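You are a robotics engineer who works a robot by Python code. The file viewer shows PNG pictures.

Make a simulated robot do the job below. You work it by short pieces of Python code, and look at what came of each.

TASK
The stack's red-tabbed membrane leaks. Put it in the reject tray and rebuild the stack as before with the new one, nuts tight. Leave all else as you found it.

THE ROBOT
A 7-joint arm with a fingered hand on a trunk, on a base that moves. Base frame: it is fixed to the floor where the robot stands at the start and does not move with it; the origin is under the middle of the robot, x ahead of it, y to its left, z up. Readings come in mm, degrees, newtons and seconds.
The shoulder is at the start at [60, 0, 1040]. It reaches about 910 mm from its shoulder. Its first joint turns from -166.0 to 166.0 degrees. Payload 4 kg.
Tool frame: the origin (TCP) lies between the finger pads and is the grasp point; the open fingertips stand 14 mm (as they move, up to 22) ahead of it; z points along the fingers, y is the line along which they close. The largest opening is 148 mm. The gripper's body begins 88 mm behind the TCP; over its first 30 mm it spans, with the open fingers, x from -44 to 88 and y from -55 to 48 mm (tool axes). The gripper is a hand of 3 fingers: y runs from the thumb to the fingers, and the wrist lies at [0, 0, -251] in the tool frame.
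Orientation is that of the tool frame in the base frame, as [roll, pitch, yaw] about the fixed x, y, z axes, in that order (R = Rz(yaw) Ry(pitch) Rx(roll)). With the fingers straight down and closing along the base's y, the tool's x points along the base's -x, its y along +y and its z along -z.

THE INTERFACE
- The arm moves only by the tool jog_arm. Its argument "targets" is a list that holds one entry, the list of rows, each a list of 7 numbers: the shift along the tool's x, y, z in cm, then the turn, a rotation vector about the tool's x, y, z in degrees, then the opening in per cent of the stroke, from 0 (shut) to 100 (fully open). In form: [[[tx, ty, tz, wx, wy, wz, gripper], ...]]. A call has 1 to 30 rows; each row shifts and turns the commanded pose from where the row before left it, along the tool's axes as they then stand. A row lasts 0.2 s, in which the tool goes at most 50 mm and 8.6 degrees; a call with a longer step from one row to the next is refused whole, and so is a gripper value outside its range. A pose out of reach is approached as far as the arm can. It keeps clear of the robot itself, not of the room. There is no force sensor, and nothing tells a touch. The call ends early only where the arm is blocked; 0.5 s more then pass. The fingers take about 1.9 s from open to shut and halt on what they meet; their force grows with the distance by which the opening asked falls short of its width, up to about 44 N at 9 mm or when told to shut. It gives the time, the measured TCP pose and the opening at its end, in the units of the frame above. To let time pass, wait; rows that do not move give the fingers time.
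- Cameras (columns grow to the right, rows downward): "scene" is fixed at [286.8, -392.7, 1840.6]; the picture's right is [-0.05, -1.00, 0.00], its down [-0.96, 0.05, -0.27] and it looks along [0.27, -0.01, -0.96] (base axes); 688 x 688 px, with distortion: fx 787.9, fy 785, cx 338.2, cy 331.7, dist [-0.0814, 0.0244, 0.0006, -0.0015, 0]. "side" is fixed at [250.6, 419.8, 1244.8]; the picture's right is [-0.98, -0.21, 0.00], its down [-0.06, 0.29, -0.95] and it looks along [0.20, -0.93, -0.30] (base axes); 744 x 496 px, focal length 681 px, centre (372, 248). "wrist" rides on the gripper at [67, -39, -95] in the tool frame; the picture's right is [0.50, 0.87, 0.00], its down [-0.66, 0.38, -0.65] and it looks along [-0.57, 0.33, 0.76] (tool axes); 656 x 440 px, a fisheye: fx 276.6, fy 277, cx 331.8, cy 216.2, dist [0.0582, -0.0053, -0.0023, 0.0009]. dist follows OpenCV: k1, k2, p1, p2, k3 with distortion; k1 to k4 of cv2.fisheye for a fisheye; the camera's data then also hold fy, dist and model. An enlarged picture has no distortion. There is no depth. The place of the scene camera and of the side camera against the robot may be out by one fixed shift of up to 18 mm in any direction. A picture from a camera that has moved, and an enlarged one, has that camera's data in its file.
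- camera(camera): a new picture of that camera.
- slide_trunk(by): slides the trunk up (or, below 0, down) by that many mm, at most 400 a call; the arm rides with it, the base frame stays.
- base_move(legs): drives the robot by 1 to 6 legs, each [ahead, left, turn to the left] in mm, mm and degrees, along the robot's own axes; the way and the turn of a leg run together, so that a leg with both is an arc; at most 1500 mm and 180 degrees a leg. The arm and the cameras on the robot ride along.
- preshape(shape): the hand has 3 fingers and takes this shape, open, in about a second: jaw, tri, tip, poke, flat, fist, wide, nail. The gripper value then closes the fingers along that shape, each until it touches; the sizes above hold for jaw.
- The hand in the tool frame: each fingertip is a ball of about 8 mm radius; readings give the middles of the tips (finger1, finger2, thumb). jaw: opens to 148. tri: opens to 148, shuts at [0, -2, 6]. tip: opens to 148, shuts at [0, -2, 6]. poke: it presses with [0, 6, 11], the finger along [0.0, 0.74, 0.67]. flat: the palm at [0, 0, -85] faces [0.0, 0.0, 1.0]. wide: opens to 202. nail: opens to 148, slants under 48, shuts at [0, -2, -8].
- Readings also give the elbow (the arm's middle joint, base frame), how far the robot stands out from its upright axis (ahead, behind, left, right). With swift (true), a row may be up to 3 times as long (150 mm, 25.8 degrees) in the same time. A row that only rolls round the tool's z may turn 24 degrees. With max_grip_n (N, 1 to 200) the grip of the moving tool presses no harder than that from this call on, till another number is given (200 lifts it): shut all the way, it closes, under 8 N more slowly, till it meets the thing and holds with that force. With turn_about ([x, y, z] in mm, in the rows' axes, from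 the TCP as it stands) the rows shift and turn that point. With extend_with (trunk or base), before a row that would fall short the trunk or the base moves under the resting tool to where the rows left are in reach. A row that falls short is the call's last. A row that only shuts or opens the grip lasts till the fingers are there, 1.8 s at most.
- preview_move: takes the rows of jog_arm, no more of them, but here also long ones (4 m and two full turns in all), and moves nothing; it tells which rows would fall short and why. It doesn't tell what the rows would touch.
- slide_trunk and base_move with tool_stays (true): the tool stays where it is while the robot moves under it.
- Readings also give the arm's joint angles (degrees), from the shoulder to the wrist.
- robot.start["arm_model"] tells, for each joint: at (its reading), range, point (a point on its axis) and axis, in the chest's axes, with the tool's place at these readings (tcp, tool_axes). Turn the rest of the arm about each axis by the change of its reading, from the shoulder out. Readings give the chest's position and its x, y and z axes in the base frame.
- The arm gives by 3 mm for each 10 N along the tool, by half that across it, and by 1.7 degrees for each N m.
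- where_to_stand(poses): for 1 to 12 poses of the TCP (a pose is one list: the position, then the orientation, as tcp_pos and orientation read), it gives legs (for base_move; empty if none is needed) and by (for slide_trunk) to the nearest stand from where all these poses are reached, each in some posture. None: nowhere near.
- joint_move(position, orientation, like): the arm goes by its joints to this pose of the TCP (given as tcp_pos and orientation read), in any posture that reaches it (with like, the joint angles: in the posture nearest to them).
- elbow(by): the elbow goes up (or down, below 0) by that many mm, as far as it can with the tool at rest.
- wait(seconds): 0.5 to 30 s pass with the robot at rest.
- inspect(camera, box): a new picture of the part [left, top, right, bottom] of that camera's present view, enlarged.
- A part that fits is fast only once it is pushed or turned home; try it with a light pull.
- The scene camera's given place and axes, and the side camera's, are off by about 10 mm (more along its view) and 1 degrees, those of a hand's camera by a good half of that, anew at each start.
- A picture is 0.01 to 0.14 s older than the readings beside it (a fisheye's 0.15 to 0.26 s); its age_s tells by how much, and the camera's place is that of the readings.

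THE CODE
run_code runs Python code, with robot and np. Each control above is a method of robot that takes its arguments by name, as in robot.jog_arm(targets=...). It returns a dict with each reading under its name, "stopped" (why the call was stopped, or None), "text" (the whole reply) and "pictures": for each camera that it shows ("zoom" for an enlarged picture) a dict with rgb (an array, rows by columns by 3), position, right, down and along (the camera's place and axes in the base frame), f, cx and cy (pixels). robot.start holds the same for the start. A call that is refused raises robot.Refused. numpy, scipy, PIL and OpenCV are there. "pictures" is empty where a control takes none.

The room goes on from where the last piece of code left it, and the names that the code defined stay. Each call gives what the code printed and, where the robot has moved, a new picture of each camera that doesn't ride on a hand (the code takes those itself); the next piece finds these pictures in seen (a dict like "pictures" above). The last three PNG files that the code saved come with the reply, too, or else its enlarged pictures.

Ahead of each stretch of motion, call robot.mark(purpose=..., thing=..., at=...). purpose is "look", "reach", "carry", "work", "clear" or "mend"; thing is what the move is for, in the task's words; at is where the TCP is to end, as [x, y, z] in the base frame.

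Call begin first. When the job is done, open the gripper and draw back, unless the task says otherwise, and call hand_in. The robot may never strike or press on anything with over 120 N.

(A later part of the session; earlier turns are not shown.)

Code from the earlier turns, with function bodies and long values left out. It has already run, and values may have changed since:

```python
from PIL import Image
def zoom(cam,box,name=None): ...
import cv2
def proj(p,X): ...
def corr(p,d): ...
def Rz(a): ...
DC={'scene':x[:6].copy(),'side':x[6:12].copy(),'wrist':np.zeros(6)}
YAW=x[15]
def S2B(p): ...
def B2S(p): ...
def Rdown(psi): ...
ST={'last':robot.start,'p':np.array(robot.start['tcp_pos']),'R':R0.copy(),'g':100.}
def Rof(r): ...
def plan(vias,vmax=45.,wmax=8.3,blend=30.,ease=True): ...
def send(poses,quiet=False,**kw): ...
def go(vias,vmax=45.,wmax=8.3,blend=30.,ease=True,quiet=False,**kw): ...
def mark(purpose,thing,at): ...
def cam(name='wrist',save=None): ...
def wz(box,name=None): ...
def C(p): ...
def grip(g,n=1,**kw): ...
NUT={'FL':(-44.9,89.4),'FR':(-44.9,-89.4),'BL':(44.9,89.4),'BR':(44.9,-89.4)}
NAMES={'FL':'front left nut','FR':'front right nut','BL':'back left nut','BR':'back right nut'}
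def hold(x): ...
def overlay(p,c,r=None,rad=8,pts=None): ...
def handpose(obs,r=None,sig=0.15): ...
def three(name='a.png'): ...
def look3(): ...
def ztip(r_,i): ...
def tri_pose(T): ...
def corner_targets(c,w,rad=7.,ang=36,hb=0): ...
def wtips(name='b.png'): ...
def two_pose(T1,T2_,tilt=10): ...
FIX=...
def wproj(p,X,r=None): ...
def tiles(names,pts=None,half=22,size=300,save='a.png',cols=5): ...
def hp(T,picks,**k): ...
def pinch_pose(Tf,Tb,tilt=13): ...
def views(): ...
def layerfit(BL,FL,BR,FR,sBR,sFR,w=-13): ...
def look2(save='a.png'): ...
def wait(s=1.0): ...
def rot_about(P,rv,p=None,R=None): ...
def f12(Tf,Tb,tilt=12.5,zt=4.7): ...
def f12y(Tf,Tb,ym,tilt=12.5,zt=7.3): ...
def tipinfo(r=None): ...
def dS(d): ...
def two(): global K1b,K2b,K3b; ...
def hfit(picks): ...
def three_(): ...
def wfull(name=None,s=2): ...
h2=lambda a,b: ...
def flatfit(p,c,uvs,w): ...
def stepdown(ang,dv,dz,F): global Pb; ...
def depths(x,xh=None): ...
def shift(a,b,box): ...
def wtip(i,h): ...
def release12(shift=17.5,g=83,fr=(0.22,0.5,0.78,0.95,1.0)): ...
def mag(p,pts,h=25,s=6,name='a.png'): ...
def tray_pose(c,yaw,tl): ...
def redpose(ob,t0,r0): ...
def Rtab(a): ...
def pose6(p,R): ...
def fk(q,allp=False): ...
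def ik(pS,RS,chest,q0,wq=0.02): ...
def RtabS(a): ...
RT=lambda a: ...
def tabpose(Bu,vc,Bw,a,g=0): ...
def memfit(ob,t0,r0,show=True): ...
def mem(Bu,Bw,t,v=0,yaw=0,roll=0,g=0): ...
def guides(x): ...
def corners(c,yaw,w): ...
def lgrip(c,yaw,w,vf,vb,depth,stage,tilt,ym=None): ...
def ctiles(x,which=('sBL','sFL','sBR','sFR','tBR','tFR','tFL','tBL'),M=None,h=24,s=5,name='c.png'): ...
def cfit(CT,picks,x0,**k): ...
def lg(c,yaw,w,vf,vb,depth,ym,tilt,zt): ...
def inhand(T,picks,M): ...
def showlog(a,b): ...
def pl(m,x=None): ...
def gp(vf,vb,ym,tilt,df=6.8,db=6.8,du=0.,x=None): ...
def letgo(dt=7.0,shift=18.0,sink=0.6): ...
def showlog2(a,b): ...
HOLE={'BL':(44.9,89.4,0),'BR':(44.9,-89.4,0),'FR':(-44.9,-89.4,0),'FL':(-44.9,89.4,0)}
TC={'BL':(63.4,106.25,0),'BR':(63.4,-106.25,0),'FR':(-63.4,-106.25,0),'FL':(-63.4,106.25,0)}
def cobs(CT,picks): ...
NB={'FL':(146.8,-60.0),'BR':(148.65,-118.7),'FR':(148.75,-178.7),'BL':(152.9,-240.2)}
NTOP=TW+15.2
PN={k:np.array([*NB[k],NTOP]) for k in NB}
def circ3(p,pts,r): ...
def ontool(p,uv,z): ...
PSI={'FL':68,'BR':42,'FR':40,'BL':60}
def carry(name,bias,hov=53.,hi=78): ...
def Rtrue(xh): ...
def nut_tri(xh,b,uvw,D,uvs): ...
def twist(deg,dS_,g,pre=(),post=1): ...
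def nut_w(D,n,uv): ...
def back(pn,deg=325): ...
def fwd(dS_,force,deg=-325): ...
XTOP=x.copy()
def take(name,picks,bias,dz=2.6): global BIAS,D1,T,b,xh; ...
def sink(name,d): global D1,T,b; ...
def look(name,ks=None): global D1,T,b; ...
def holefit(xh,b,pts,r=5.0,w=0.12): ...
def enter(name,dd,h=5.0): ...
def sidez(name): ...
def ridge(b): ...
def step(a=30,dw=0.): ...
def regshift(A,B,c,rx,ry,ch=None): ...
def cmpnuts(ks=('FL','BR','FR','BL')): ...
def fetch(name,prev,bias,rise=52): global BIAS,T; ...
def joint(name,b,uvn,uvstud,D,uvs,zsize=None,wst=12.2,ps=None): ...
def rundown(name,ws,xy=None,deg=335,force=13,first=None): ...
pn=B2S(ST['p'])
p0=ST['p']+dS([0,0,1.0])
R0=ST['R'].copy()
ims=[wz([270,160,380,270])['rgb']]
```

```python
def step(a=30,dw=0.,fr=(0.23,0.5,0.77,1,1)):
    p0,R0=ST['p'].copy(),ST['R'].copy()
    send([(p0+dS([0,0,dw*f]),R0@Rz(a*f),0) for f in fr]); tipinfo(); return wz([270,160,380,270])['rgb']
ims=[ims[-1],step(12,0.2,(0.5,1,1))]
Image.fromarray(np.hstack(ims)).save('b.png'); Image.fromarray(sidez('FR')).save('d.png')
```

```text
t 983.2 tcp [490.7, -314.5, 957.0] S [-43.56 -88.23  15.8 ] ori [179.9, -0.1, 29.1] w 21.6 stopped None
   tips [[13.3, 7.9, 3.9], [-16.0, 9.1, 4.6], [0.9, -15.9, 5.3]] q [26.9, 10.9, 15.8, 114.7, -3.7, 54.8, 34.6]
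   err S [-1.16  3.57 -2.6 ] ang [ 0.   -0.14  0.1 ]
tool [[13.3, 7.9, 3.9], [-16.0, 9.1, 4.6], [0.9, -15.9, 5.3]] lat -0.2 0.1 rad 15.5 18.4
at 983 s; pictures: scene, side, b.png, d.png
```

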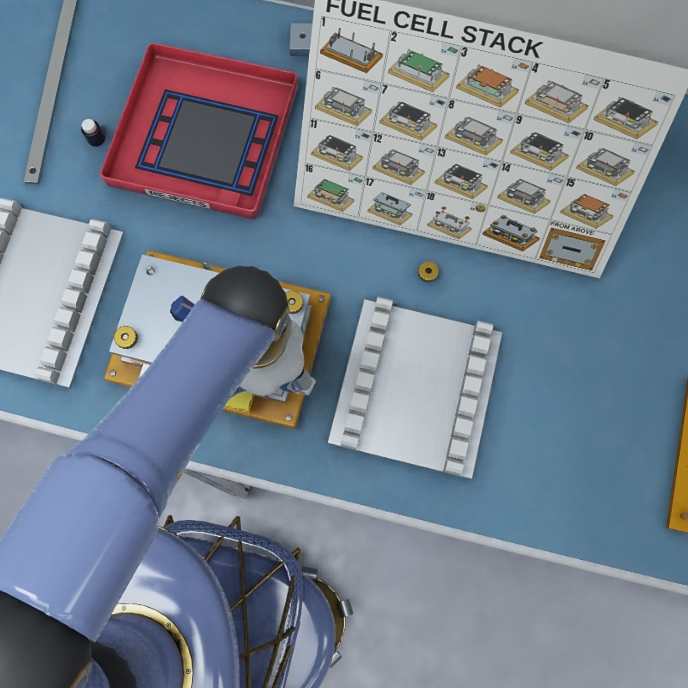

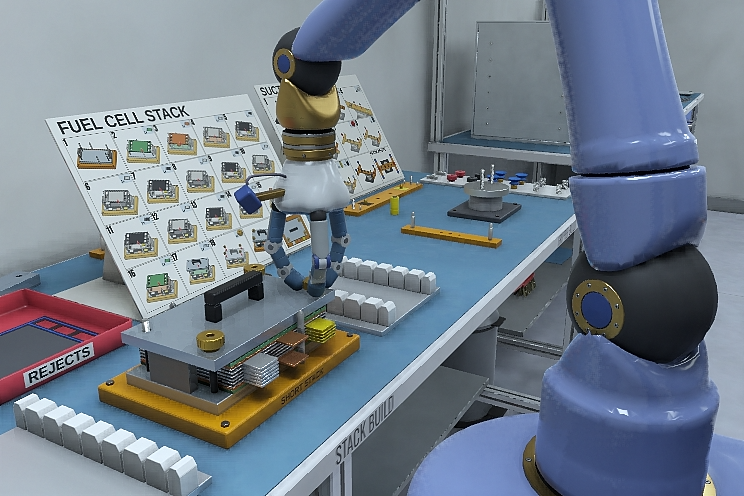

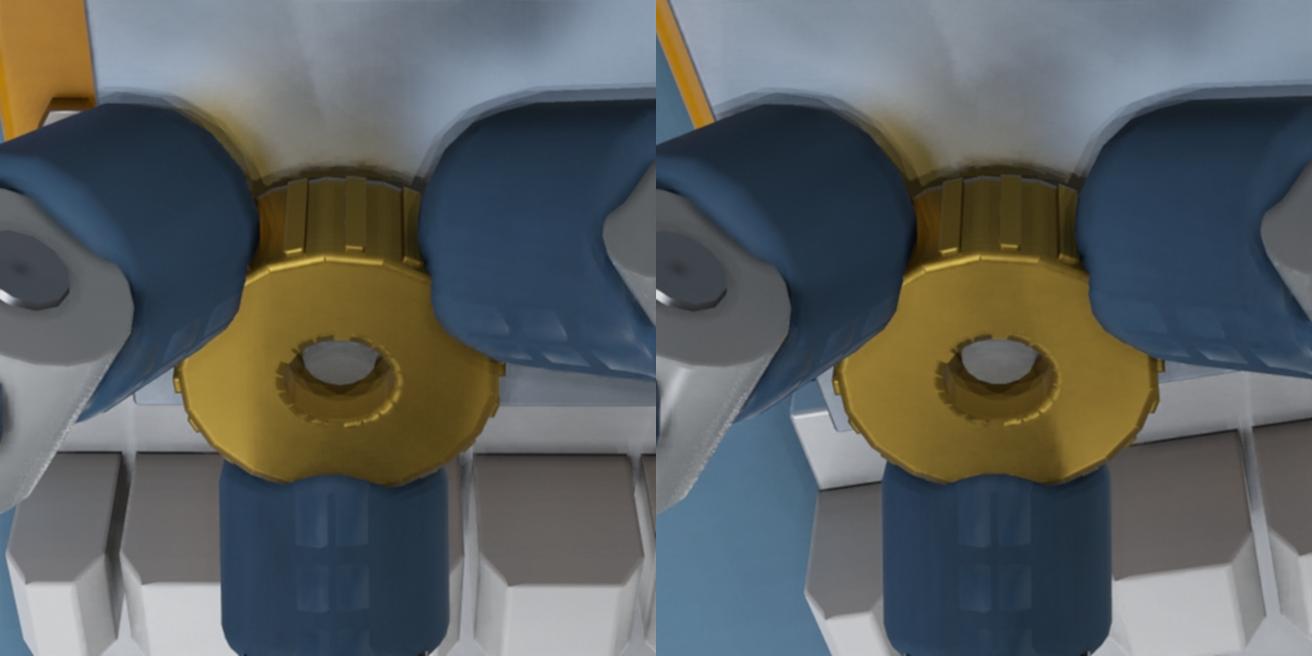

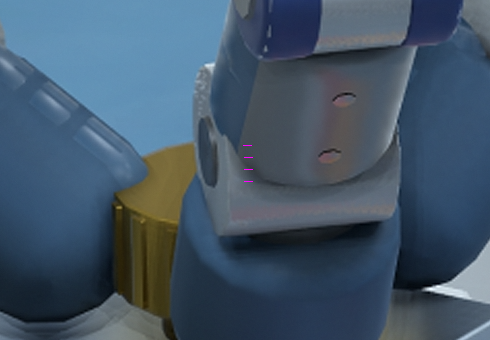

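```python
def lagof(A,B,c):
    """A,B wrist zooms; c hole centre in A; returns lag in degrees (nut behind hand) and the new centre"""
    g=lambda I: cv2.GaussianBlur(I[...,0].astype(np.float32)+I[...,1],(0,0),1.2)-cv2.GaussianBlur(I[...,0].astype(np.float32)+I[...,1],(0,0),9)
    a,b_=g(A),g(B); x,y=int(c[0]),int(c[1])
    gold=lambda I:(I[...,0].astype(float)-I[...,2]>25)
    def cen(I):
        m=gold(I); rows=[yy for yy in range(y-25,y+40)]; xs=[]; wmax=0
        for yy in rows:
            ix=np.where(m[yy,120:560])[0]+120
            if len(ix): xs.append((ix.max()-ix.min(),(ix.max()+ix.min())/2))
        xs.sort(); return np.mean([q[1] for q in xs[-8:]])
    xa,xb=cen(A),cen(B)
    pa=a[y-185:y-140,:].mean(0); pb=b_[y-185:y-140,:].mean(0)
    t=np.arange(-55,56); va=np.interp(xa+t,np.arange(656),pa)
    sh=np.arange(-50,11); sc=[np.corrcoef(va,np.interp(xb+t+s_,np.arange(656),pb))[0,1] for s_ in sh]
    return -sh[int(np.argmax(sc))]/3.0,(xb,y),max(sc)
print(lagof(ims[0],ims[1],(339,382)))
def snug(name,c,prev,a=14,nmax=6):
    out=[prev]; tot=0
    for k in range(nmax):
        im=step(a,0.1,(0.5,1,1)); lag,c,q=lagof(out[-1],im,c); out.append(im)
        t=np.array(ST['last']['fingertips']); wu=((0.5*t[0,0]-0.866*t[0,1])-(-0.5*t[1,0]-0.866*t[1,1]))/2
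        print('step',k,'lag',round(lag,1),'q',round(q,2),'windup',round(wu,1),'centre',c)
        if lag>a*0.45 or wu>2.6 or abs(c[0]-343)>26 or ST['last']['joint angles'][6]>150: break
    o=out[-4:]; Image.fromarray(np.hstack(o)).resize((480*len(o),480)).save('b.png'); Image.fromarray(sidez(name)).save('d.png'); return out
out=snug('FR',(342,382),ims[-1])
```

```text
(np.float64(1.6666666666666667), (np.float64(343.125), 382), np.float64(0.9804886219787377))
t 984.0 tcp [491.3, -313.6, 955.8] S [-43.25 -87.19  14.6 ] ori [180.0, 0.2, 15.2] w 21.6 stopped None
   tips [[13.5, 7.2, 4.4], [-16.0, 9.1, 4.6], [0.9, -15.9, 5.3]] q [25.2, 11.0, 13.9, 114.5, -3.3, 55.1, 48.3]
   err S [-0.85  4.61 -3.9 ] ang [-0.11  0.17  0.2 ]
tool [[13.5, 7.2, 4.4], [-16.0, 9.1, 4.6], [0.9, -15.9, 5.3]] lat 0.5 0.1 rad 15.3 18.4
step 0 lag 1.3 q 0.99 windup 0.2 centre (np.float64(340.375), 382)
t 984.8 tcp [491.2, -314.0, 955.7] S [-43.23 -87.6   14.5 ] ori [-179.9, 0.0, 1.1] w 21.8 stopped None
   tips [[14.3, 7.2, 4.6], [-15.1, 9.8, 4.8], [0.9, -15.9, 5.3]] q [23.7, 10.9, 12.0, 114.5, -2.6, 54.9, 61.5]
   err S [-0.83  4.2  -4.1 ] ang [0.1  0.03 0.1 ]
tool [[14.3, 7.2, 4.6], [-15.1, 9.8, 4.8], [0.9, -15.9, 5.3]] lat 0.9 -0.9 rad 16.0 18.0
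step 1 lag 3.7 q 0.96 windup 0.9 centre (np.float64(341.5625), 382)
t 985.8 tcp [491.1, -314.0, 955.7] S [-43.32 -87.63  14.5 ] ori [-179.8, 0.1, -12.5] w 21.9 stopped None
   tips [[15.7, 6.6, 4.8], [-14.3, 11.3, 4.8], [0.9, -15.9, 5.3]] q [22.1, 10.8, 10.2, 114.6, -2.2, 54.9, 74.7]
   err S [-0.92  4.17 -4.2 ] ang [0.19 0.12 0.5 ]
tool [[15.7, 6.6, 4.8], [-14.3, 11.3, 4.8], [0.9, -15.9, 5.3]] lat 2.1 -2.6 rad 16.9 18.0
step 2 lag 6.0 q 0.82 windup 2.4 centre (np.float64(347.625), 382)
t 986.6 tcp [490.8, -314.1, 956.9] S [-43.58 -87.81  15.7 ] ori [179.6, -0.1, -26.7] w 21.9 stopped None
   tips [[15.7, 6.6, 4.8], [-14.3, 11.3, 4.8], [0.2, -15.8, 3.5]] q [20.1, 10.7, 8.4, 114.6, -2.2, 54.7, 89.0]
   err S [-1.18  3.99 -3.1 ] ang [-0.41 -0.03  0.3 ]
tool [[15.7, 6.6, 4.8], [-14.3, 11.3, 4.8], [0.2, -15.8, 3.5]] lat 2.1 -2.6 rad 16.9 18.0
step 3 lag 1.0 q 0.89 windup 2.4 centre (np.float64(344.4375), 382)
t 987.3 tcp [490.9, -314.3, 956.9] S [-43.43 -87.98  15.7 ] ori [179.8, 0.0, -40.4] w 21.8 stopped None
   tips [[15.6, 4.7, 4.3], [-12.4, 12.2, 5.2], [0.2, -15.8, 3.5]] q [18.6, 10.6, 6.6, 114.6, -1.8, 54.8, 102.3]
   err S [-1.03  3.82 -3.2 ] ang [-0.18  0.08  0.6 ]
tool [[15.6, 4.7, 4.3], [-12.4, 12.2, 5.2], [0.2, -15.8, 3.5]] lat 3.7 -4.4 rad 15.9 16.8
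step 4 lag 4.7 q 0.78 windup 4.0 centre (np.float64(346.0625), 382)
at 987 s; pictures: scene, side, b.png, d.png
```

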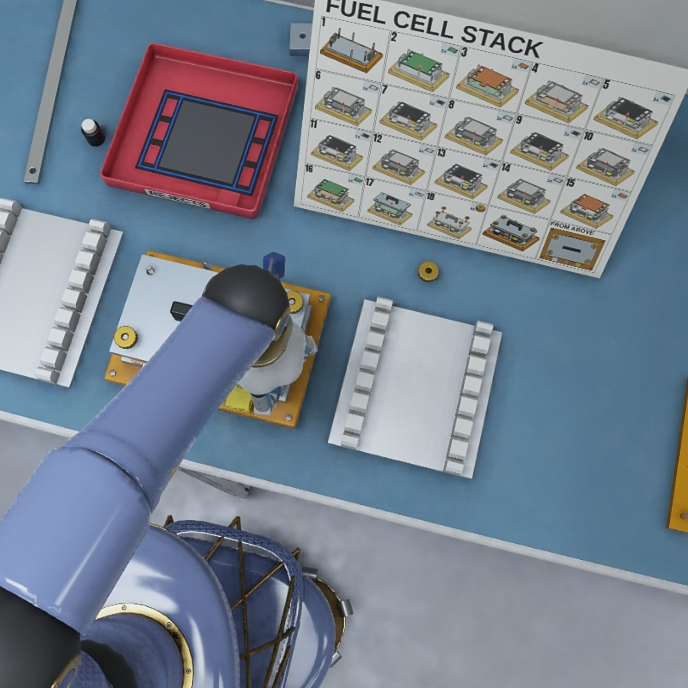

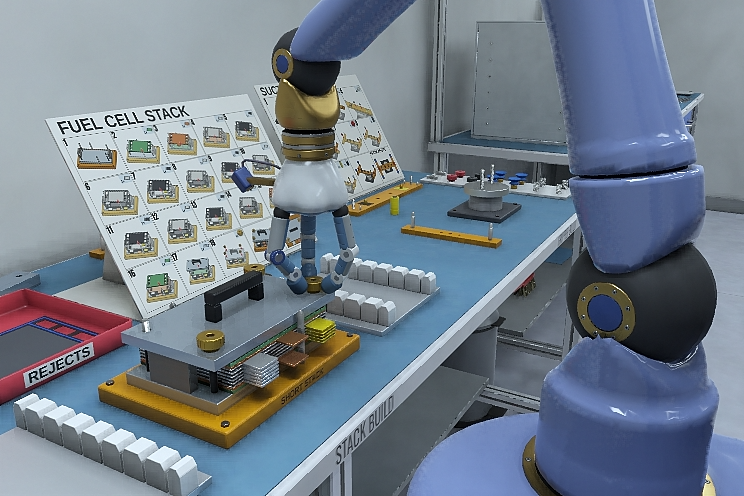

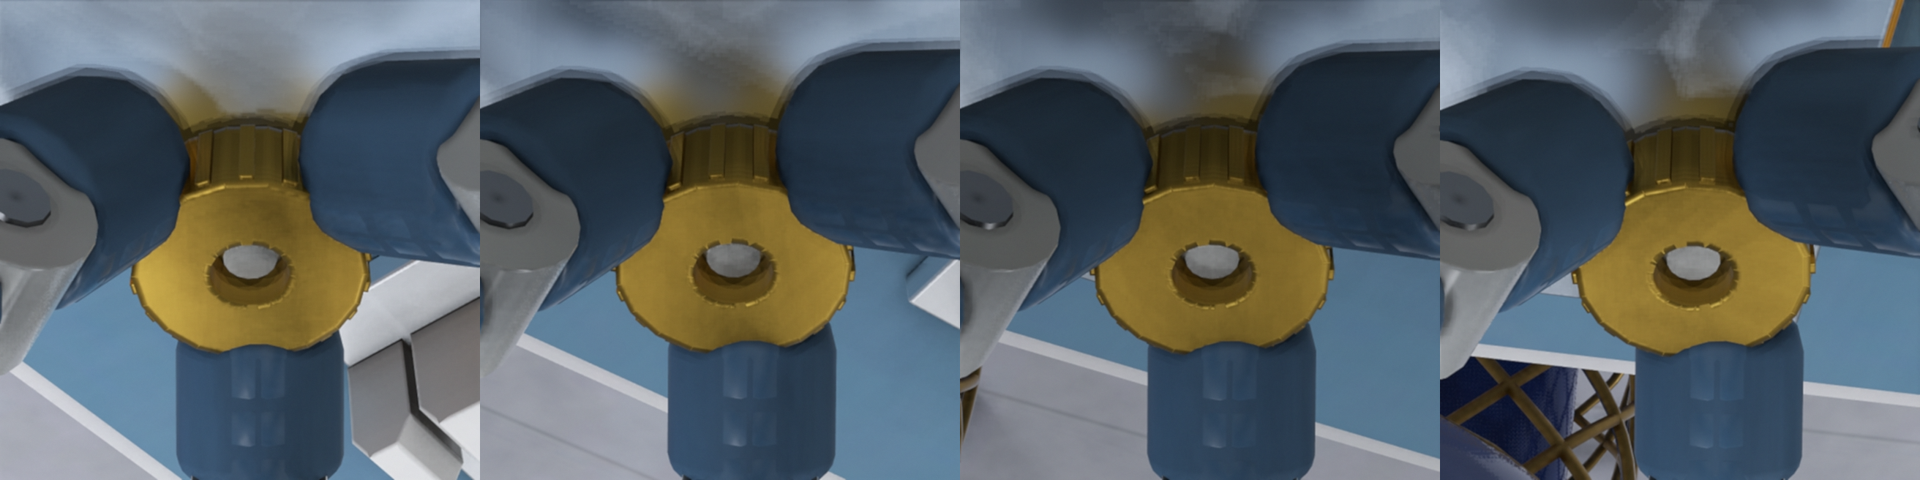

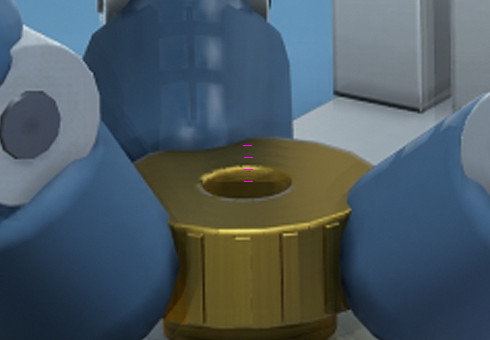

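```python
fetch('BL','FR',(-1.5,3.2,1.2))
T=tiles(['BL'],pts=PN,half=40,size=400,save='b.png')
ZN=cmpnuts(('FL','BR','FR'))
```

```text
-220.99999999999994 12
t 991.7 tcp [633.1, -519.1, 895.5] S [ 152.82 -241.76  -45.7 ] ori [179.9, -0.1, 13.1] w 39.6 stopped None
   tips [[25.3, 14.0, 6.0], [-23.6, 14.8, 5.3], [-0.6, -28.6, 7.2]] q [28.0, 55.6, 12.9, 51.5, -11.1, 73.8, 42.3]
   err S [-1.58  1.64 -1.2 ] ang [-0.04 -0.14  0.1 ]
BL [201. 206.]
BL [201. 206.]
FL deeper than at start by mm 0.035 0.041 dx 0.07 rms 4.8 7.7
BR deeper than at start by mm 0.229 0.155 dx -0.04 rms 33.9 12.6
FR deeper than at start by mm -0.059 0.042 dx 0.19 rms 22.3 7.9
handle (array([0.52, 0.28]), np.float64(8.470167265345996))
bolt (array([-0.  , -0.01]), np.float64(1.021216615751692))
bolt (array([-0.02,  0.06]), np.float64(8.5555125622802))
at 992 s; pictures: scene, side, b.png, a.png
```

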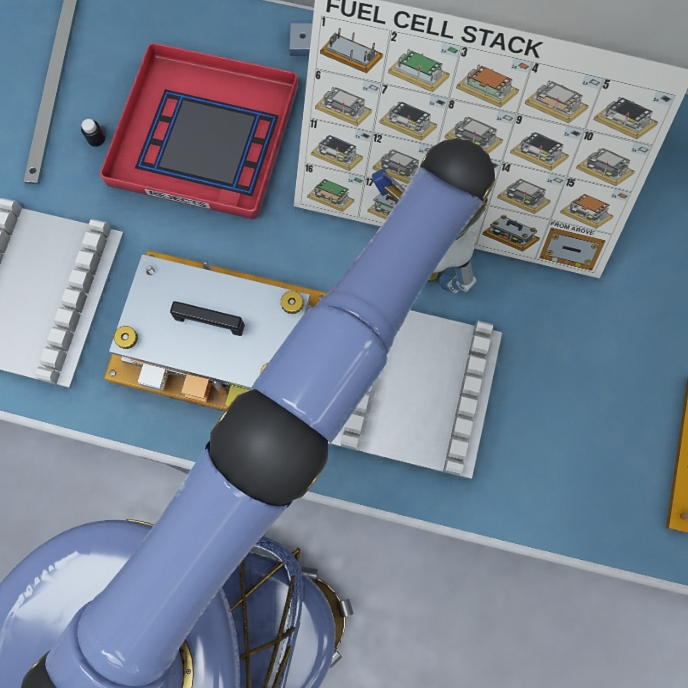

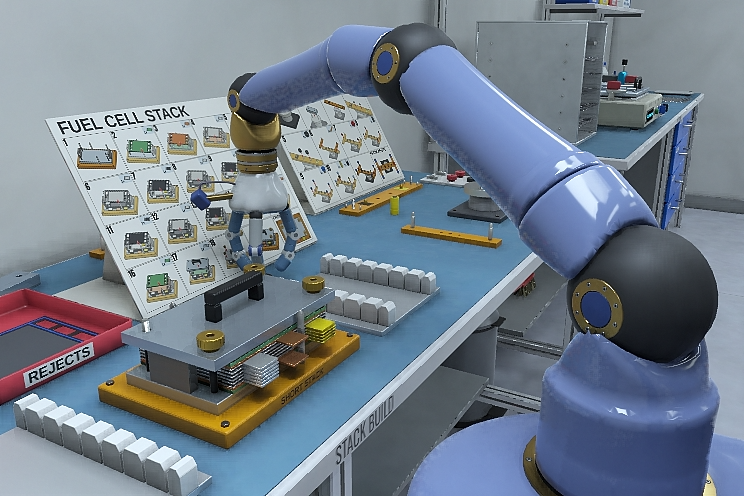

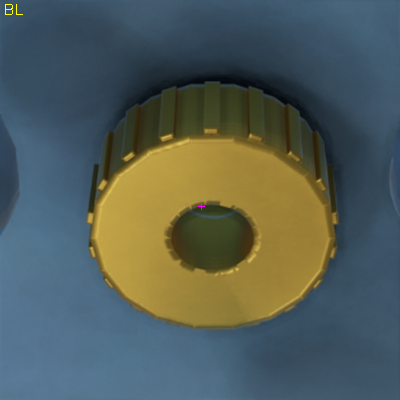

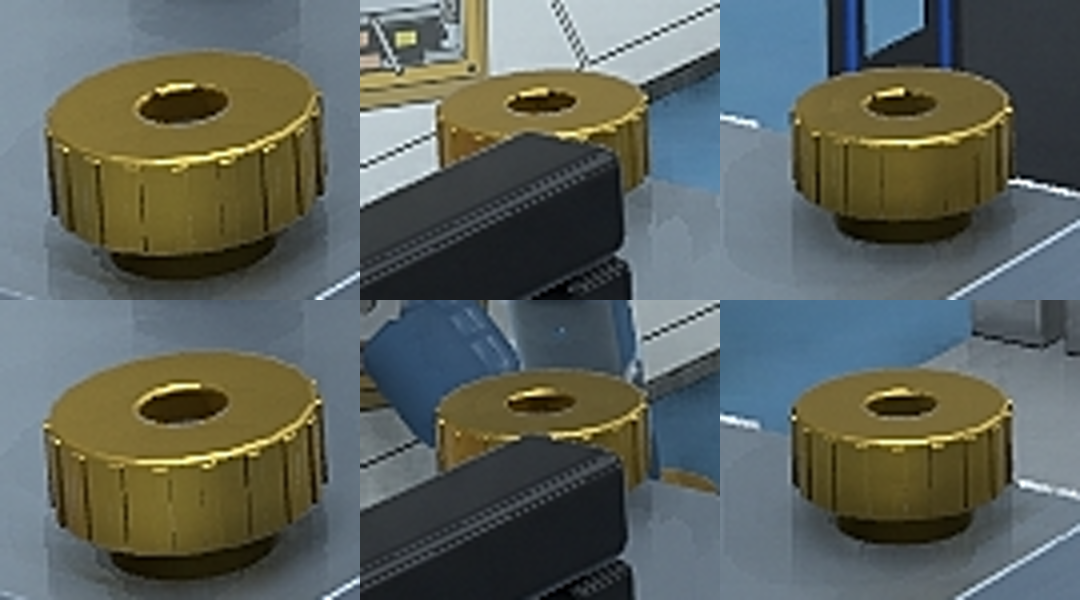

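```python
c_=circ3(T['BL'],[(91,235),(333,233),(212,139),(212,327),(126,168),(299,168),(128,301),(297,301)],12.59)
t_=ontool(T['BL'],(213,237),c_[2]); R_=Rz(YAW).T@Rof(ST['last']); hand=PN['BL']-R_@t_; print(t_,hand,B2S(ST['last']['tcp_pos']))
assert abs(hand[2]+45.5)<1.5
BIAS=hand-B2S(ST['p']); BIAS[2]-=0.2; print(BIAS)
name='BL'; s_=NB[name]; pg=C([*s_,NTOP+2.2])
go([(pg+[0,0,11],None,28),(pg,None,28)],vmax=9,blend=3,quiet=True)
grip(0,max_grip_n=10); tipinfo()
w_=ST['last']['gripper_width']; assert 17<w_<26
PSI['BL']=58
def carry(name,bias,hov=53.,hi=78):
    n=NUT[name]; s_=NB[name]; psi0=PSI[name]; Cb=lambda p,b=bias: S2B(np.array(p,float)-b)
    mid=((n[0]+s_[0])/2-15,(n[1]+s_[1])/2)
    mark('carry',NAMES[name],S2B([*n,24]))
    v=[(C([*s_,-10]),Rdown(-167),None),(C([s_[0]-8,s_[1]+6,hi-20]),Rdown(-145),None),(Cb([*mid,hi]),Rdown((psi0-157)/2),None),(Cb([*n,hi-6]),Rdown(psi0-8),None),(Cb([*n,hov]),Rdown(psi0),None)]
    ps=plan(v,vmax=38,wmax=14,blend=25); ps+=[ps[-1]]*2
    print(len(ps)); send(ps,swift=True); tipinfo()
carry('BL',np.array([-3.6,2.0,0.4]))
T=tiles([k for k in FIX if k[0] in 'scp'],half=16,cols=6,size=260)
b=wz([270,150,380,260],'b.png')
n=NUT[name]; base=cam('side'); uv=proj(corr(base,DC['side']),S2B([*n,30]))[0]
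D1=zoom('side',[int(uv[0]-60),int(uv[1]-40),int(uv[0]+60),int(uv[1]+40)],'d.png'); print('stud in side',proj(corr(D1,DC['side']),S2B([*n,12.2])))
```

```text
circle (tool) [-1.47  1.28 18.34] res [ 0.19  0.15 -0.13 -0.23 -0.12  0.04  0.09 -0.  ]
[-1.23  1.24 18.34] [ 153.3  -238.49  -46.96] [ 152.82 -241.76  -45.7 ]
[-1.1   4.91 -2.66]
t 994.0 tcp [631.9, -519.5, 878.0] S [ 151.79 -242.5   -63.2 ] ori [179.9, -0.1, 13.0] w 18.5 stopped None
   tips [[16.4, 9.0, 5.6], [-15.1, 8.9, 5.8], [-0.5, -17.3, 5.8]] q [28.3, 56.3, 12.7, 53.0, -11.1, 71.6, 42.2]
   err S [-2.21  2.61 -2.76] ang [-0.04 -0.14 -0.  ]
tool [[16.4, 9.0, 5.6], [-15.1, 8.9, 5.8], [-0.5, -17.3, 5.8]] lat 0.4 -0.2 rad 18.7 17.5
22
t 998.6 tcp [628.8, -170.4, 990.9] S [45.93 90.18 49.7 ] ori [-180.0, 0.0, -121.8] w 19.3 stopped None
   tips [[15.5, 10.2, 6.3], [-15.1, 8.9, 5.8], [0.4, -15.7, 4.6]] q [32.7, 37.6, 66.3, 91.2, -35.5, 74.9, -126.4]
   err S [-2.57  2.78 -2.9 ] ang [-0.  -0.   0.2]
tool [[15.5, 10.2, 6.3], [-15.1, 8.9, 5.8], [0.4, -15.7, 4.6]] lat -1.1 -0.2 rad 18.5 17.5
pinF [116. 142.]
pinB [393. 135.]
sFL [649. 134.]
sBL [911. 132.]
cBL [1171.  132.]
cFL [1429.  129.]
stud in side [[383.98 348.61]]
at 999 s; pictures: scene, side, a.png, b.png, d.png
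```

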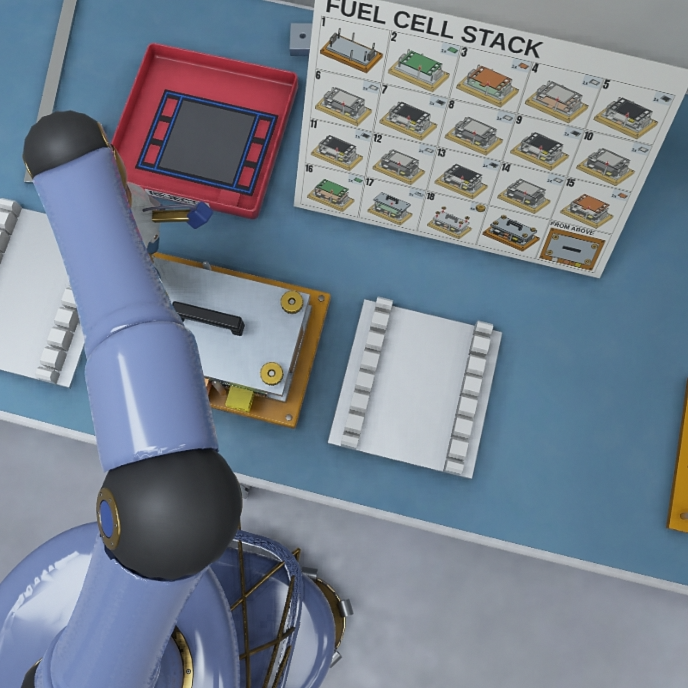

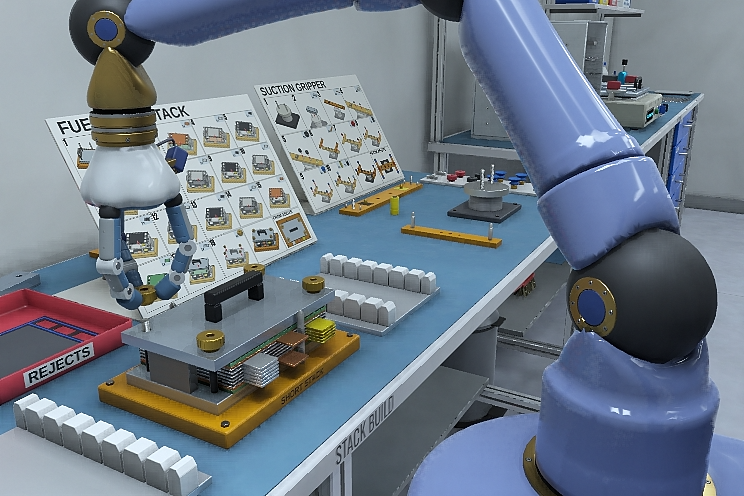

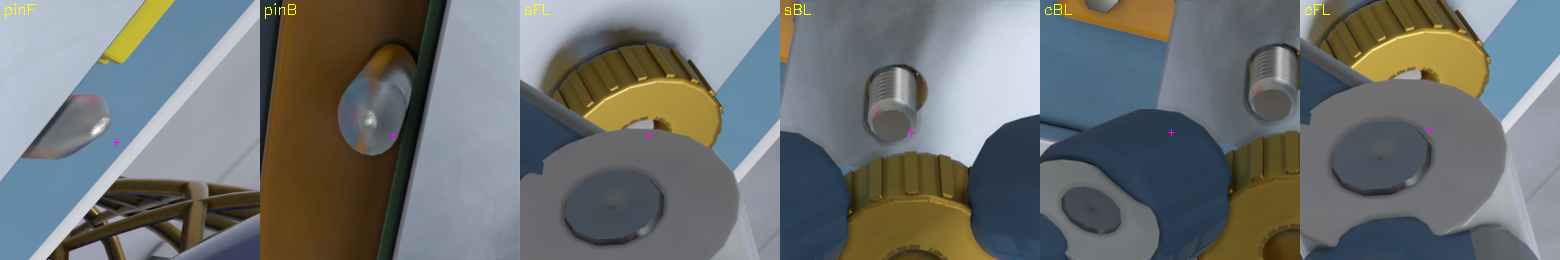

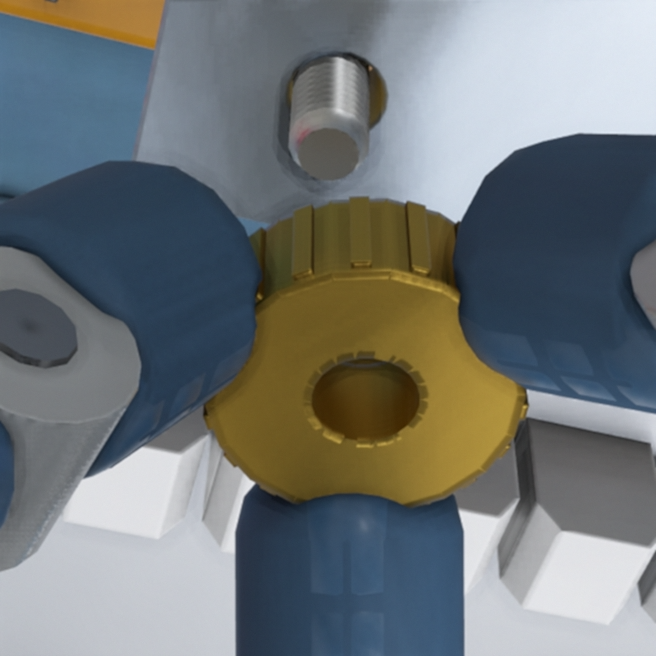

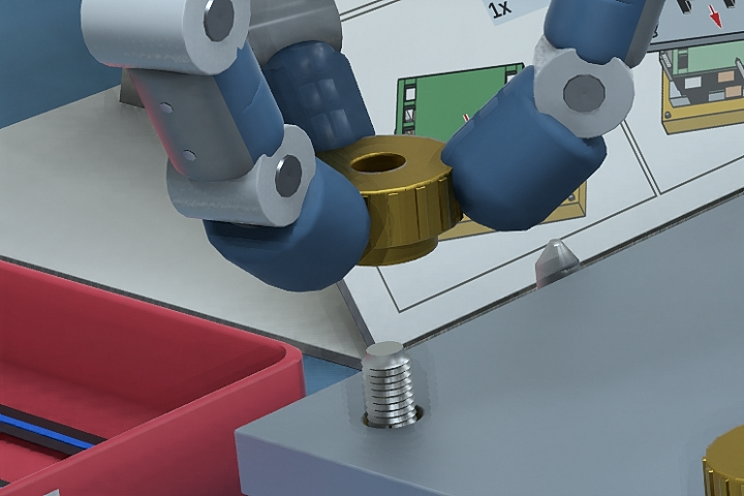

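```python
xh=hfit(dict(pinF=(104,126),pinB=(367,120),sBL=(889,125)))
t,X=nut_tri(xh,b,(366,400),D1,np.array([378,162]))
print('stud top seen', xh[:3]+Rtrue(xh)@ontool(b,(328,153),xh[2]-12.2))
cN=circ3(b,[(208,415),(524,405),(372,273),(262,485),(475,480),(275,295),(452,297)],12.59)
joint('BL',b,(366,400),np.array([328,153.]),D1,np.array([378,162]),cN[2]+1.0)
```

```text
hand S [42.49 90.87 49.55] rot [-0.03  0.03 -0.08] minus cmd [-6.01  3.47 -3.05] res px [ 0.49  1.62 -1.92 -0.38  2.25 -1.1 ]
[[ 28.68  78.47  43.26]
 [ 37.72 107.73  43.74]
 [ 57.57  86.48  44.94]]
nut tool [1.18 1.57 2.75] S [40.67 90.13 46.8 ] res [0.13 0.04]
stud top seen [44.79 89.48 12.2 ]
circle (tool) [2.1  0.89 1.18] res [ 0.05  0.15  0.12 -0.05 -0.05 -0.01 -0.2 ]
hand [42.5  90.89 49.31] nut tool [1.31 1.49 2.57] nut S [40.73 90.   46.74] off axis [-4.07  0.7 ] res [ 0.4 -0.2  0.4  0.1 -0.3  0.4]
at 999 s; pictures: none, as the robot has not moved
```

```python
sink('BL',(3.4,-1.0,-17.2))
T=tiles(['pinF','pinB','cBL'],half=16,cols=6,size=260)
```

```text
t 1000.0 tcp [631.5, -172.5, 973.0] S [49.13 88.97 31.8 ] ori [-179.9, -0.2, -122.0] w 19.3 stopped None
   tips [[15.5, 10.2, 6.3], [-15.1, 8.9, 5.8], [0.0, -15.3, 6.0]] q [32.0, 39.0, 64.9, 92.1, -36.8, 72.9, -125.8]
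   err S [-2.77  2.57 -3.6 ] ang [-0.22 -0.05  0.  ]
tool [[15.5, 10.2, 6.3], [-15.1, 8.9, 5.8], [0.0, -15.3, 6.0]] lat -1.1 -0.2 rad 18.5 17.5
axis in side [(12.2, [379.7, 307.7]), (15.05, [377.5, 286.8]), (20, [373.5, 250.5]), (29.4, [366.0, 181.0])]
pinF [118. 142.]
pinB [391. 134.]
cBL [653. 132.]
at 1000 s; pictures: scene, side, b.png, d.png, a.png
```

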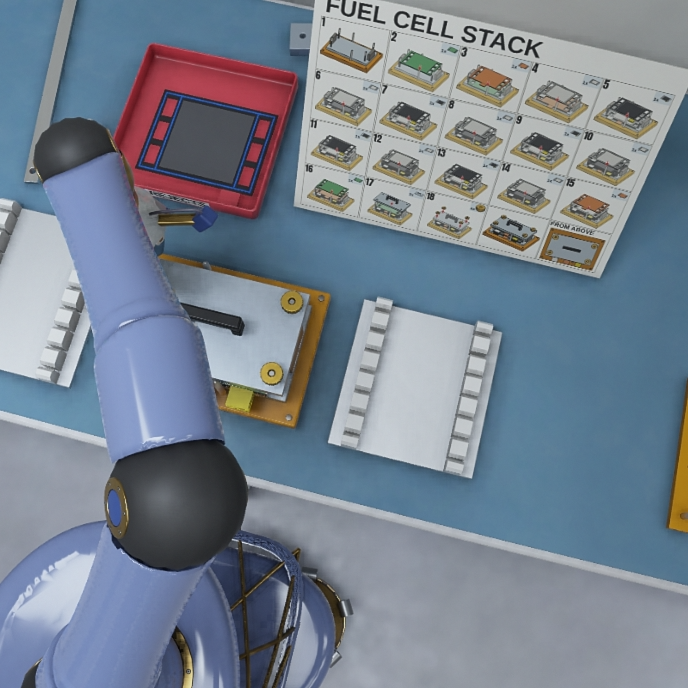

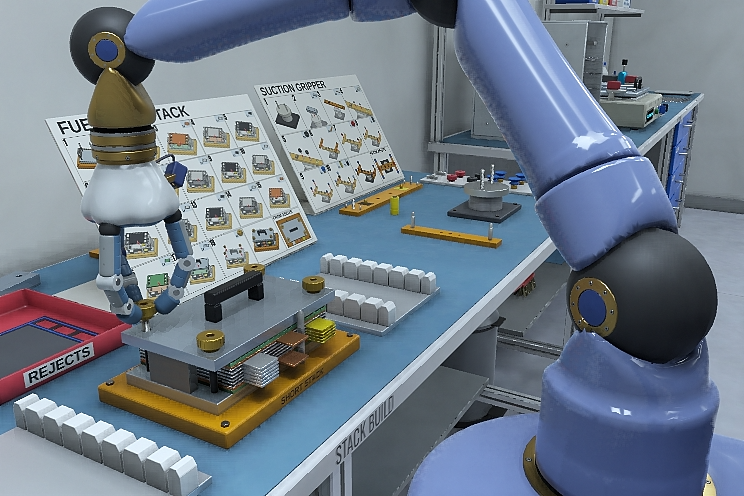

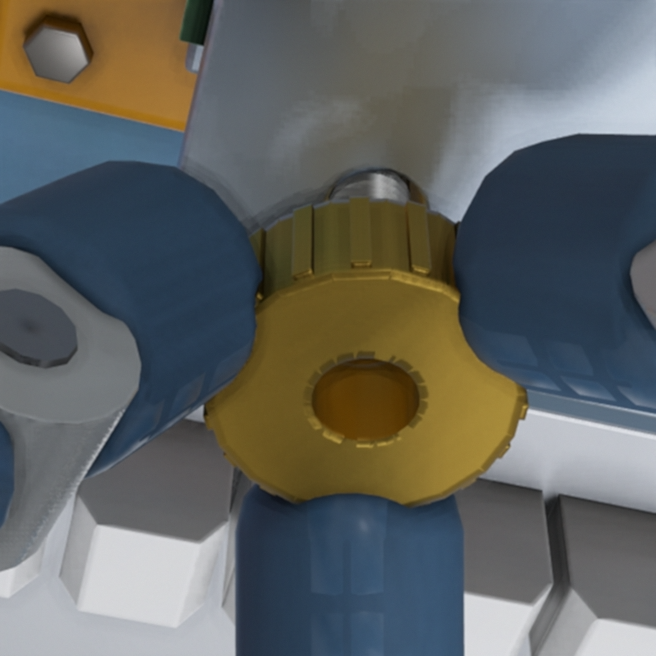

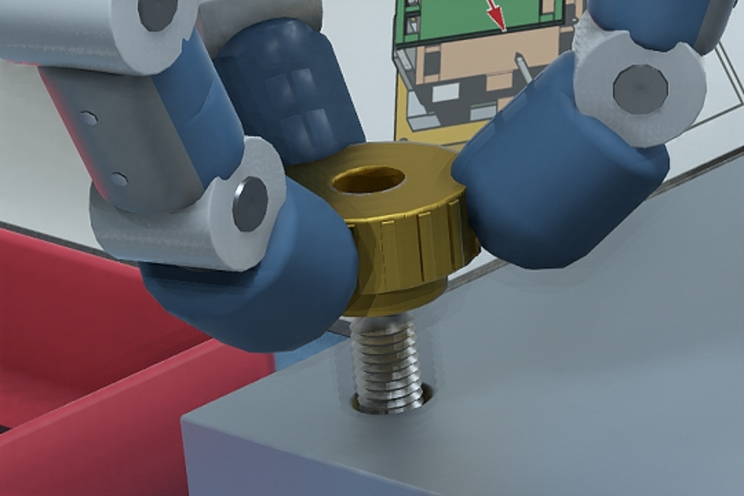

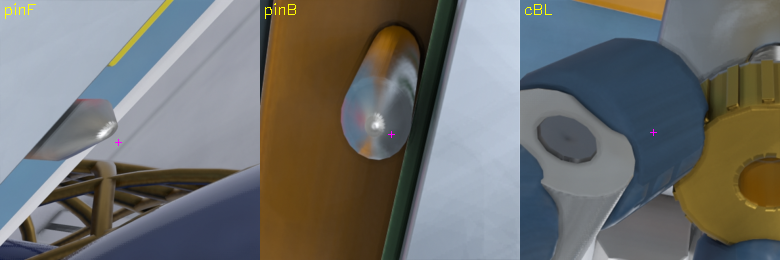

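```python
xh=hfit(dict(pinF=(111,130),pinB=(375,124)))
t,X=nut_tri(xh,b,(366,400),D1,np.array([368.5,181]))
print('nut by known z',xh[:3]+Rtrue(xh)@ontool(b,(366,400),2.6))
h=holefit(xh,b,[(329,196),(345,176),(375,168),(406,177),(427,203)])
print('hole expected',pl(HOLE['BL'],XTOP))
```

```text
hand S [47.34 89.48 32.18] rot [-0.01  0.02 -0.13] minus cmd [-4.56  3.08 -3.22] res px [ 0.16  1.18 -0.03 -0.77]
[[ 33.48  77.12  25.92]
 [ 42.65 106.35  26.31]
 [ 62.12  85.5   26.2 ]]
nut tool [1.02 1.66 2.96] S [45.47 88.92 29.21] res [-2.59 -0.79]
nut by known z [45.55 88.61 29.58]
hole [44.29 90.01] res [-0.14  0.09  0.05 -0.07 -0.03]
hole expected [44.17 89.75  0.2 ]
at 1000 s; pictures: none, as the robot has not moved
```

```python
enter('BL',(-0.7,0.6),5.4)
```

```text
t 1001.2 tcp [630.9, -172.0, 968.0] S [48.41 89.27 26.8 ] ori [-179.9, -0.2, -122.0] w 19.4 stopped None
   tips [[15.5, 10.2, 6.3], [-15.1, 8.9, 5.8], [0.0, -15.3, 6.0]] q [32.0, 39.2, 64.7, 92.8, -37.0, 72.1, -125.5]
   err S [-2.79  2.27 -3.2 ] ang [-0.22 -0.05  0.  ]
tool [[15.5, 10.2, 6.3], [-15.1, 8.9, 5.8], [0.0, -15.3, 6.0]] lat -1.1 -0.2 rad 18.5 17.5
axis in side [(12.2, [379.7, 307.7]), (15.05, [377.5, 286.8]), (20, [373.5, 250.5]), (29.4, [366.0, 181.0])]
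at 1001 s; pictures: scene, side, b.png, d.png
```

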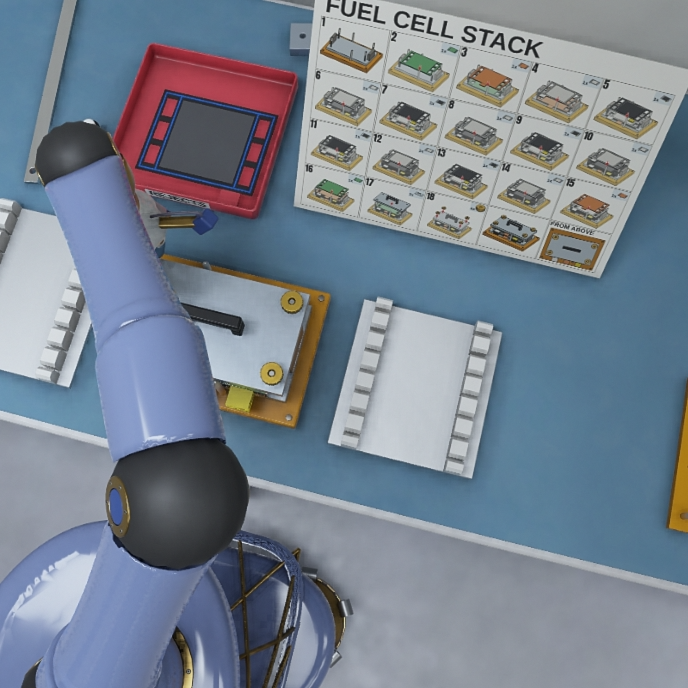

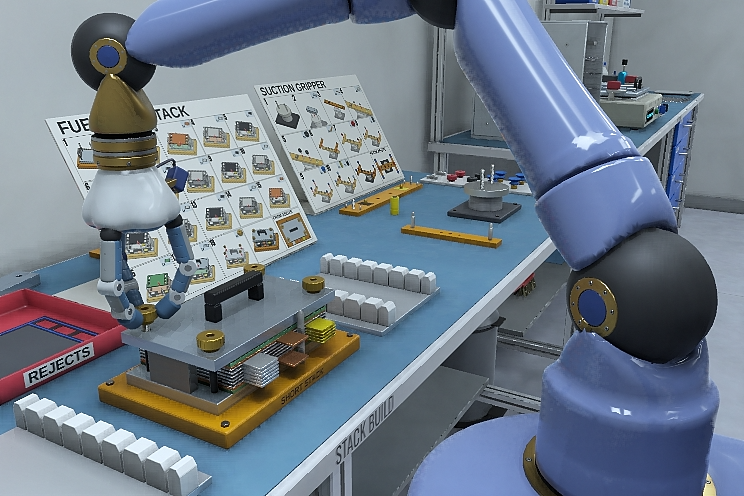

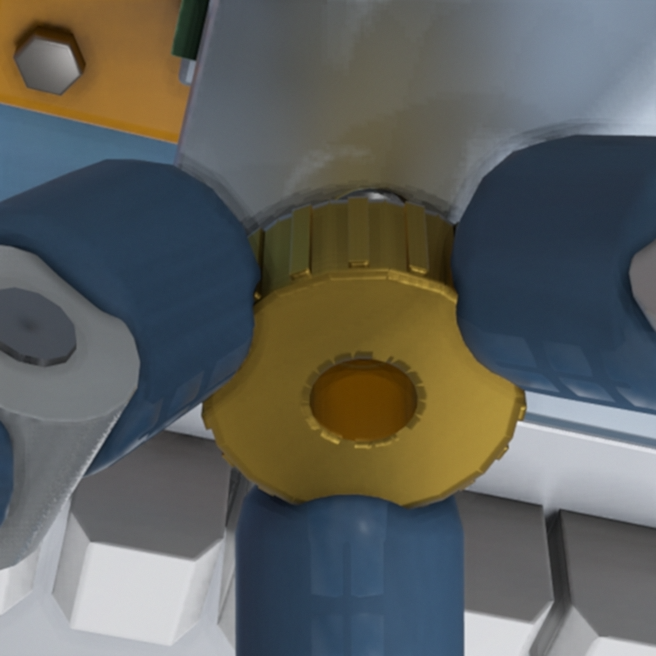

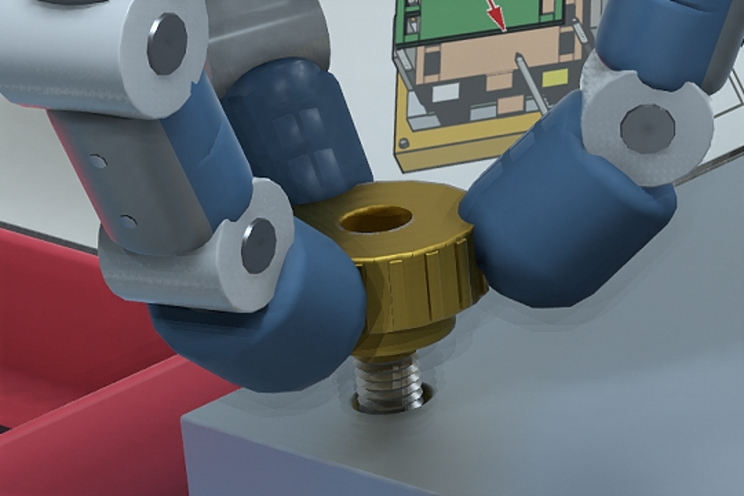

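```python
mark('work',NAMES['BL']+' (screw on)',S2B([*NUT['BL'],17]))
p0=ST['p'].copy(); Rn=ST['R'].copy(); print(B2S(p0),ST['last']["joints allow a turn about the tool's z of"])
ps=twist(-315,(-1.2,0.0,-1.6),0,pre=[(p0+dS([-0.1,0.5,-2.2]),Rn,0),(p0+dS([-0.3,0.6,-4.4]),Rn,0)])
send(ps,swift=True); tipinfo(); look('BL'); print(B2S(ST['p']))
```

```text
[51.2 87.  30. ] [330.0, -60.0]
t 1005.2 tcp [631.0, -170.1, 962.2] S [47.95 91.11 21.  ] ori [-179.9, 0.0, -76.8] w 20.1 stopped None
   tips [[15.9, 9.5, 6.0], [-15.1, 8.9, 5.8], [0.4, -16.3, 7.0]] q [-12.0, 24.2, -0.6, 93.6, 0.2, 62.1, 161.1]
   err S [-1.75  3.51 -3.  ] ang [ 0.05 -0.09  0.2 ]
tool [[15.9, 9.5, 6.0], [-15.1, 8.9, 5.8], [0.4, -16.3, 7.0]] lat -0.3 -0.2 rad 18.5 17.5
axis in side [(12.2, [379.7, 307.7]), (15.05, [377.5, 286.8]), (20, [373.5, 250.5]), (29.4, [366.0, 181.0])]
[49.7 87.6 24. ]
at 1005 s; pictures: scene, side, b.png, d.png
```

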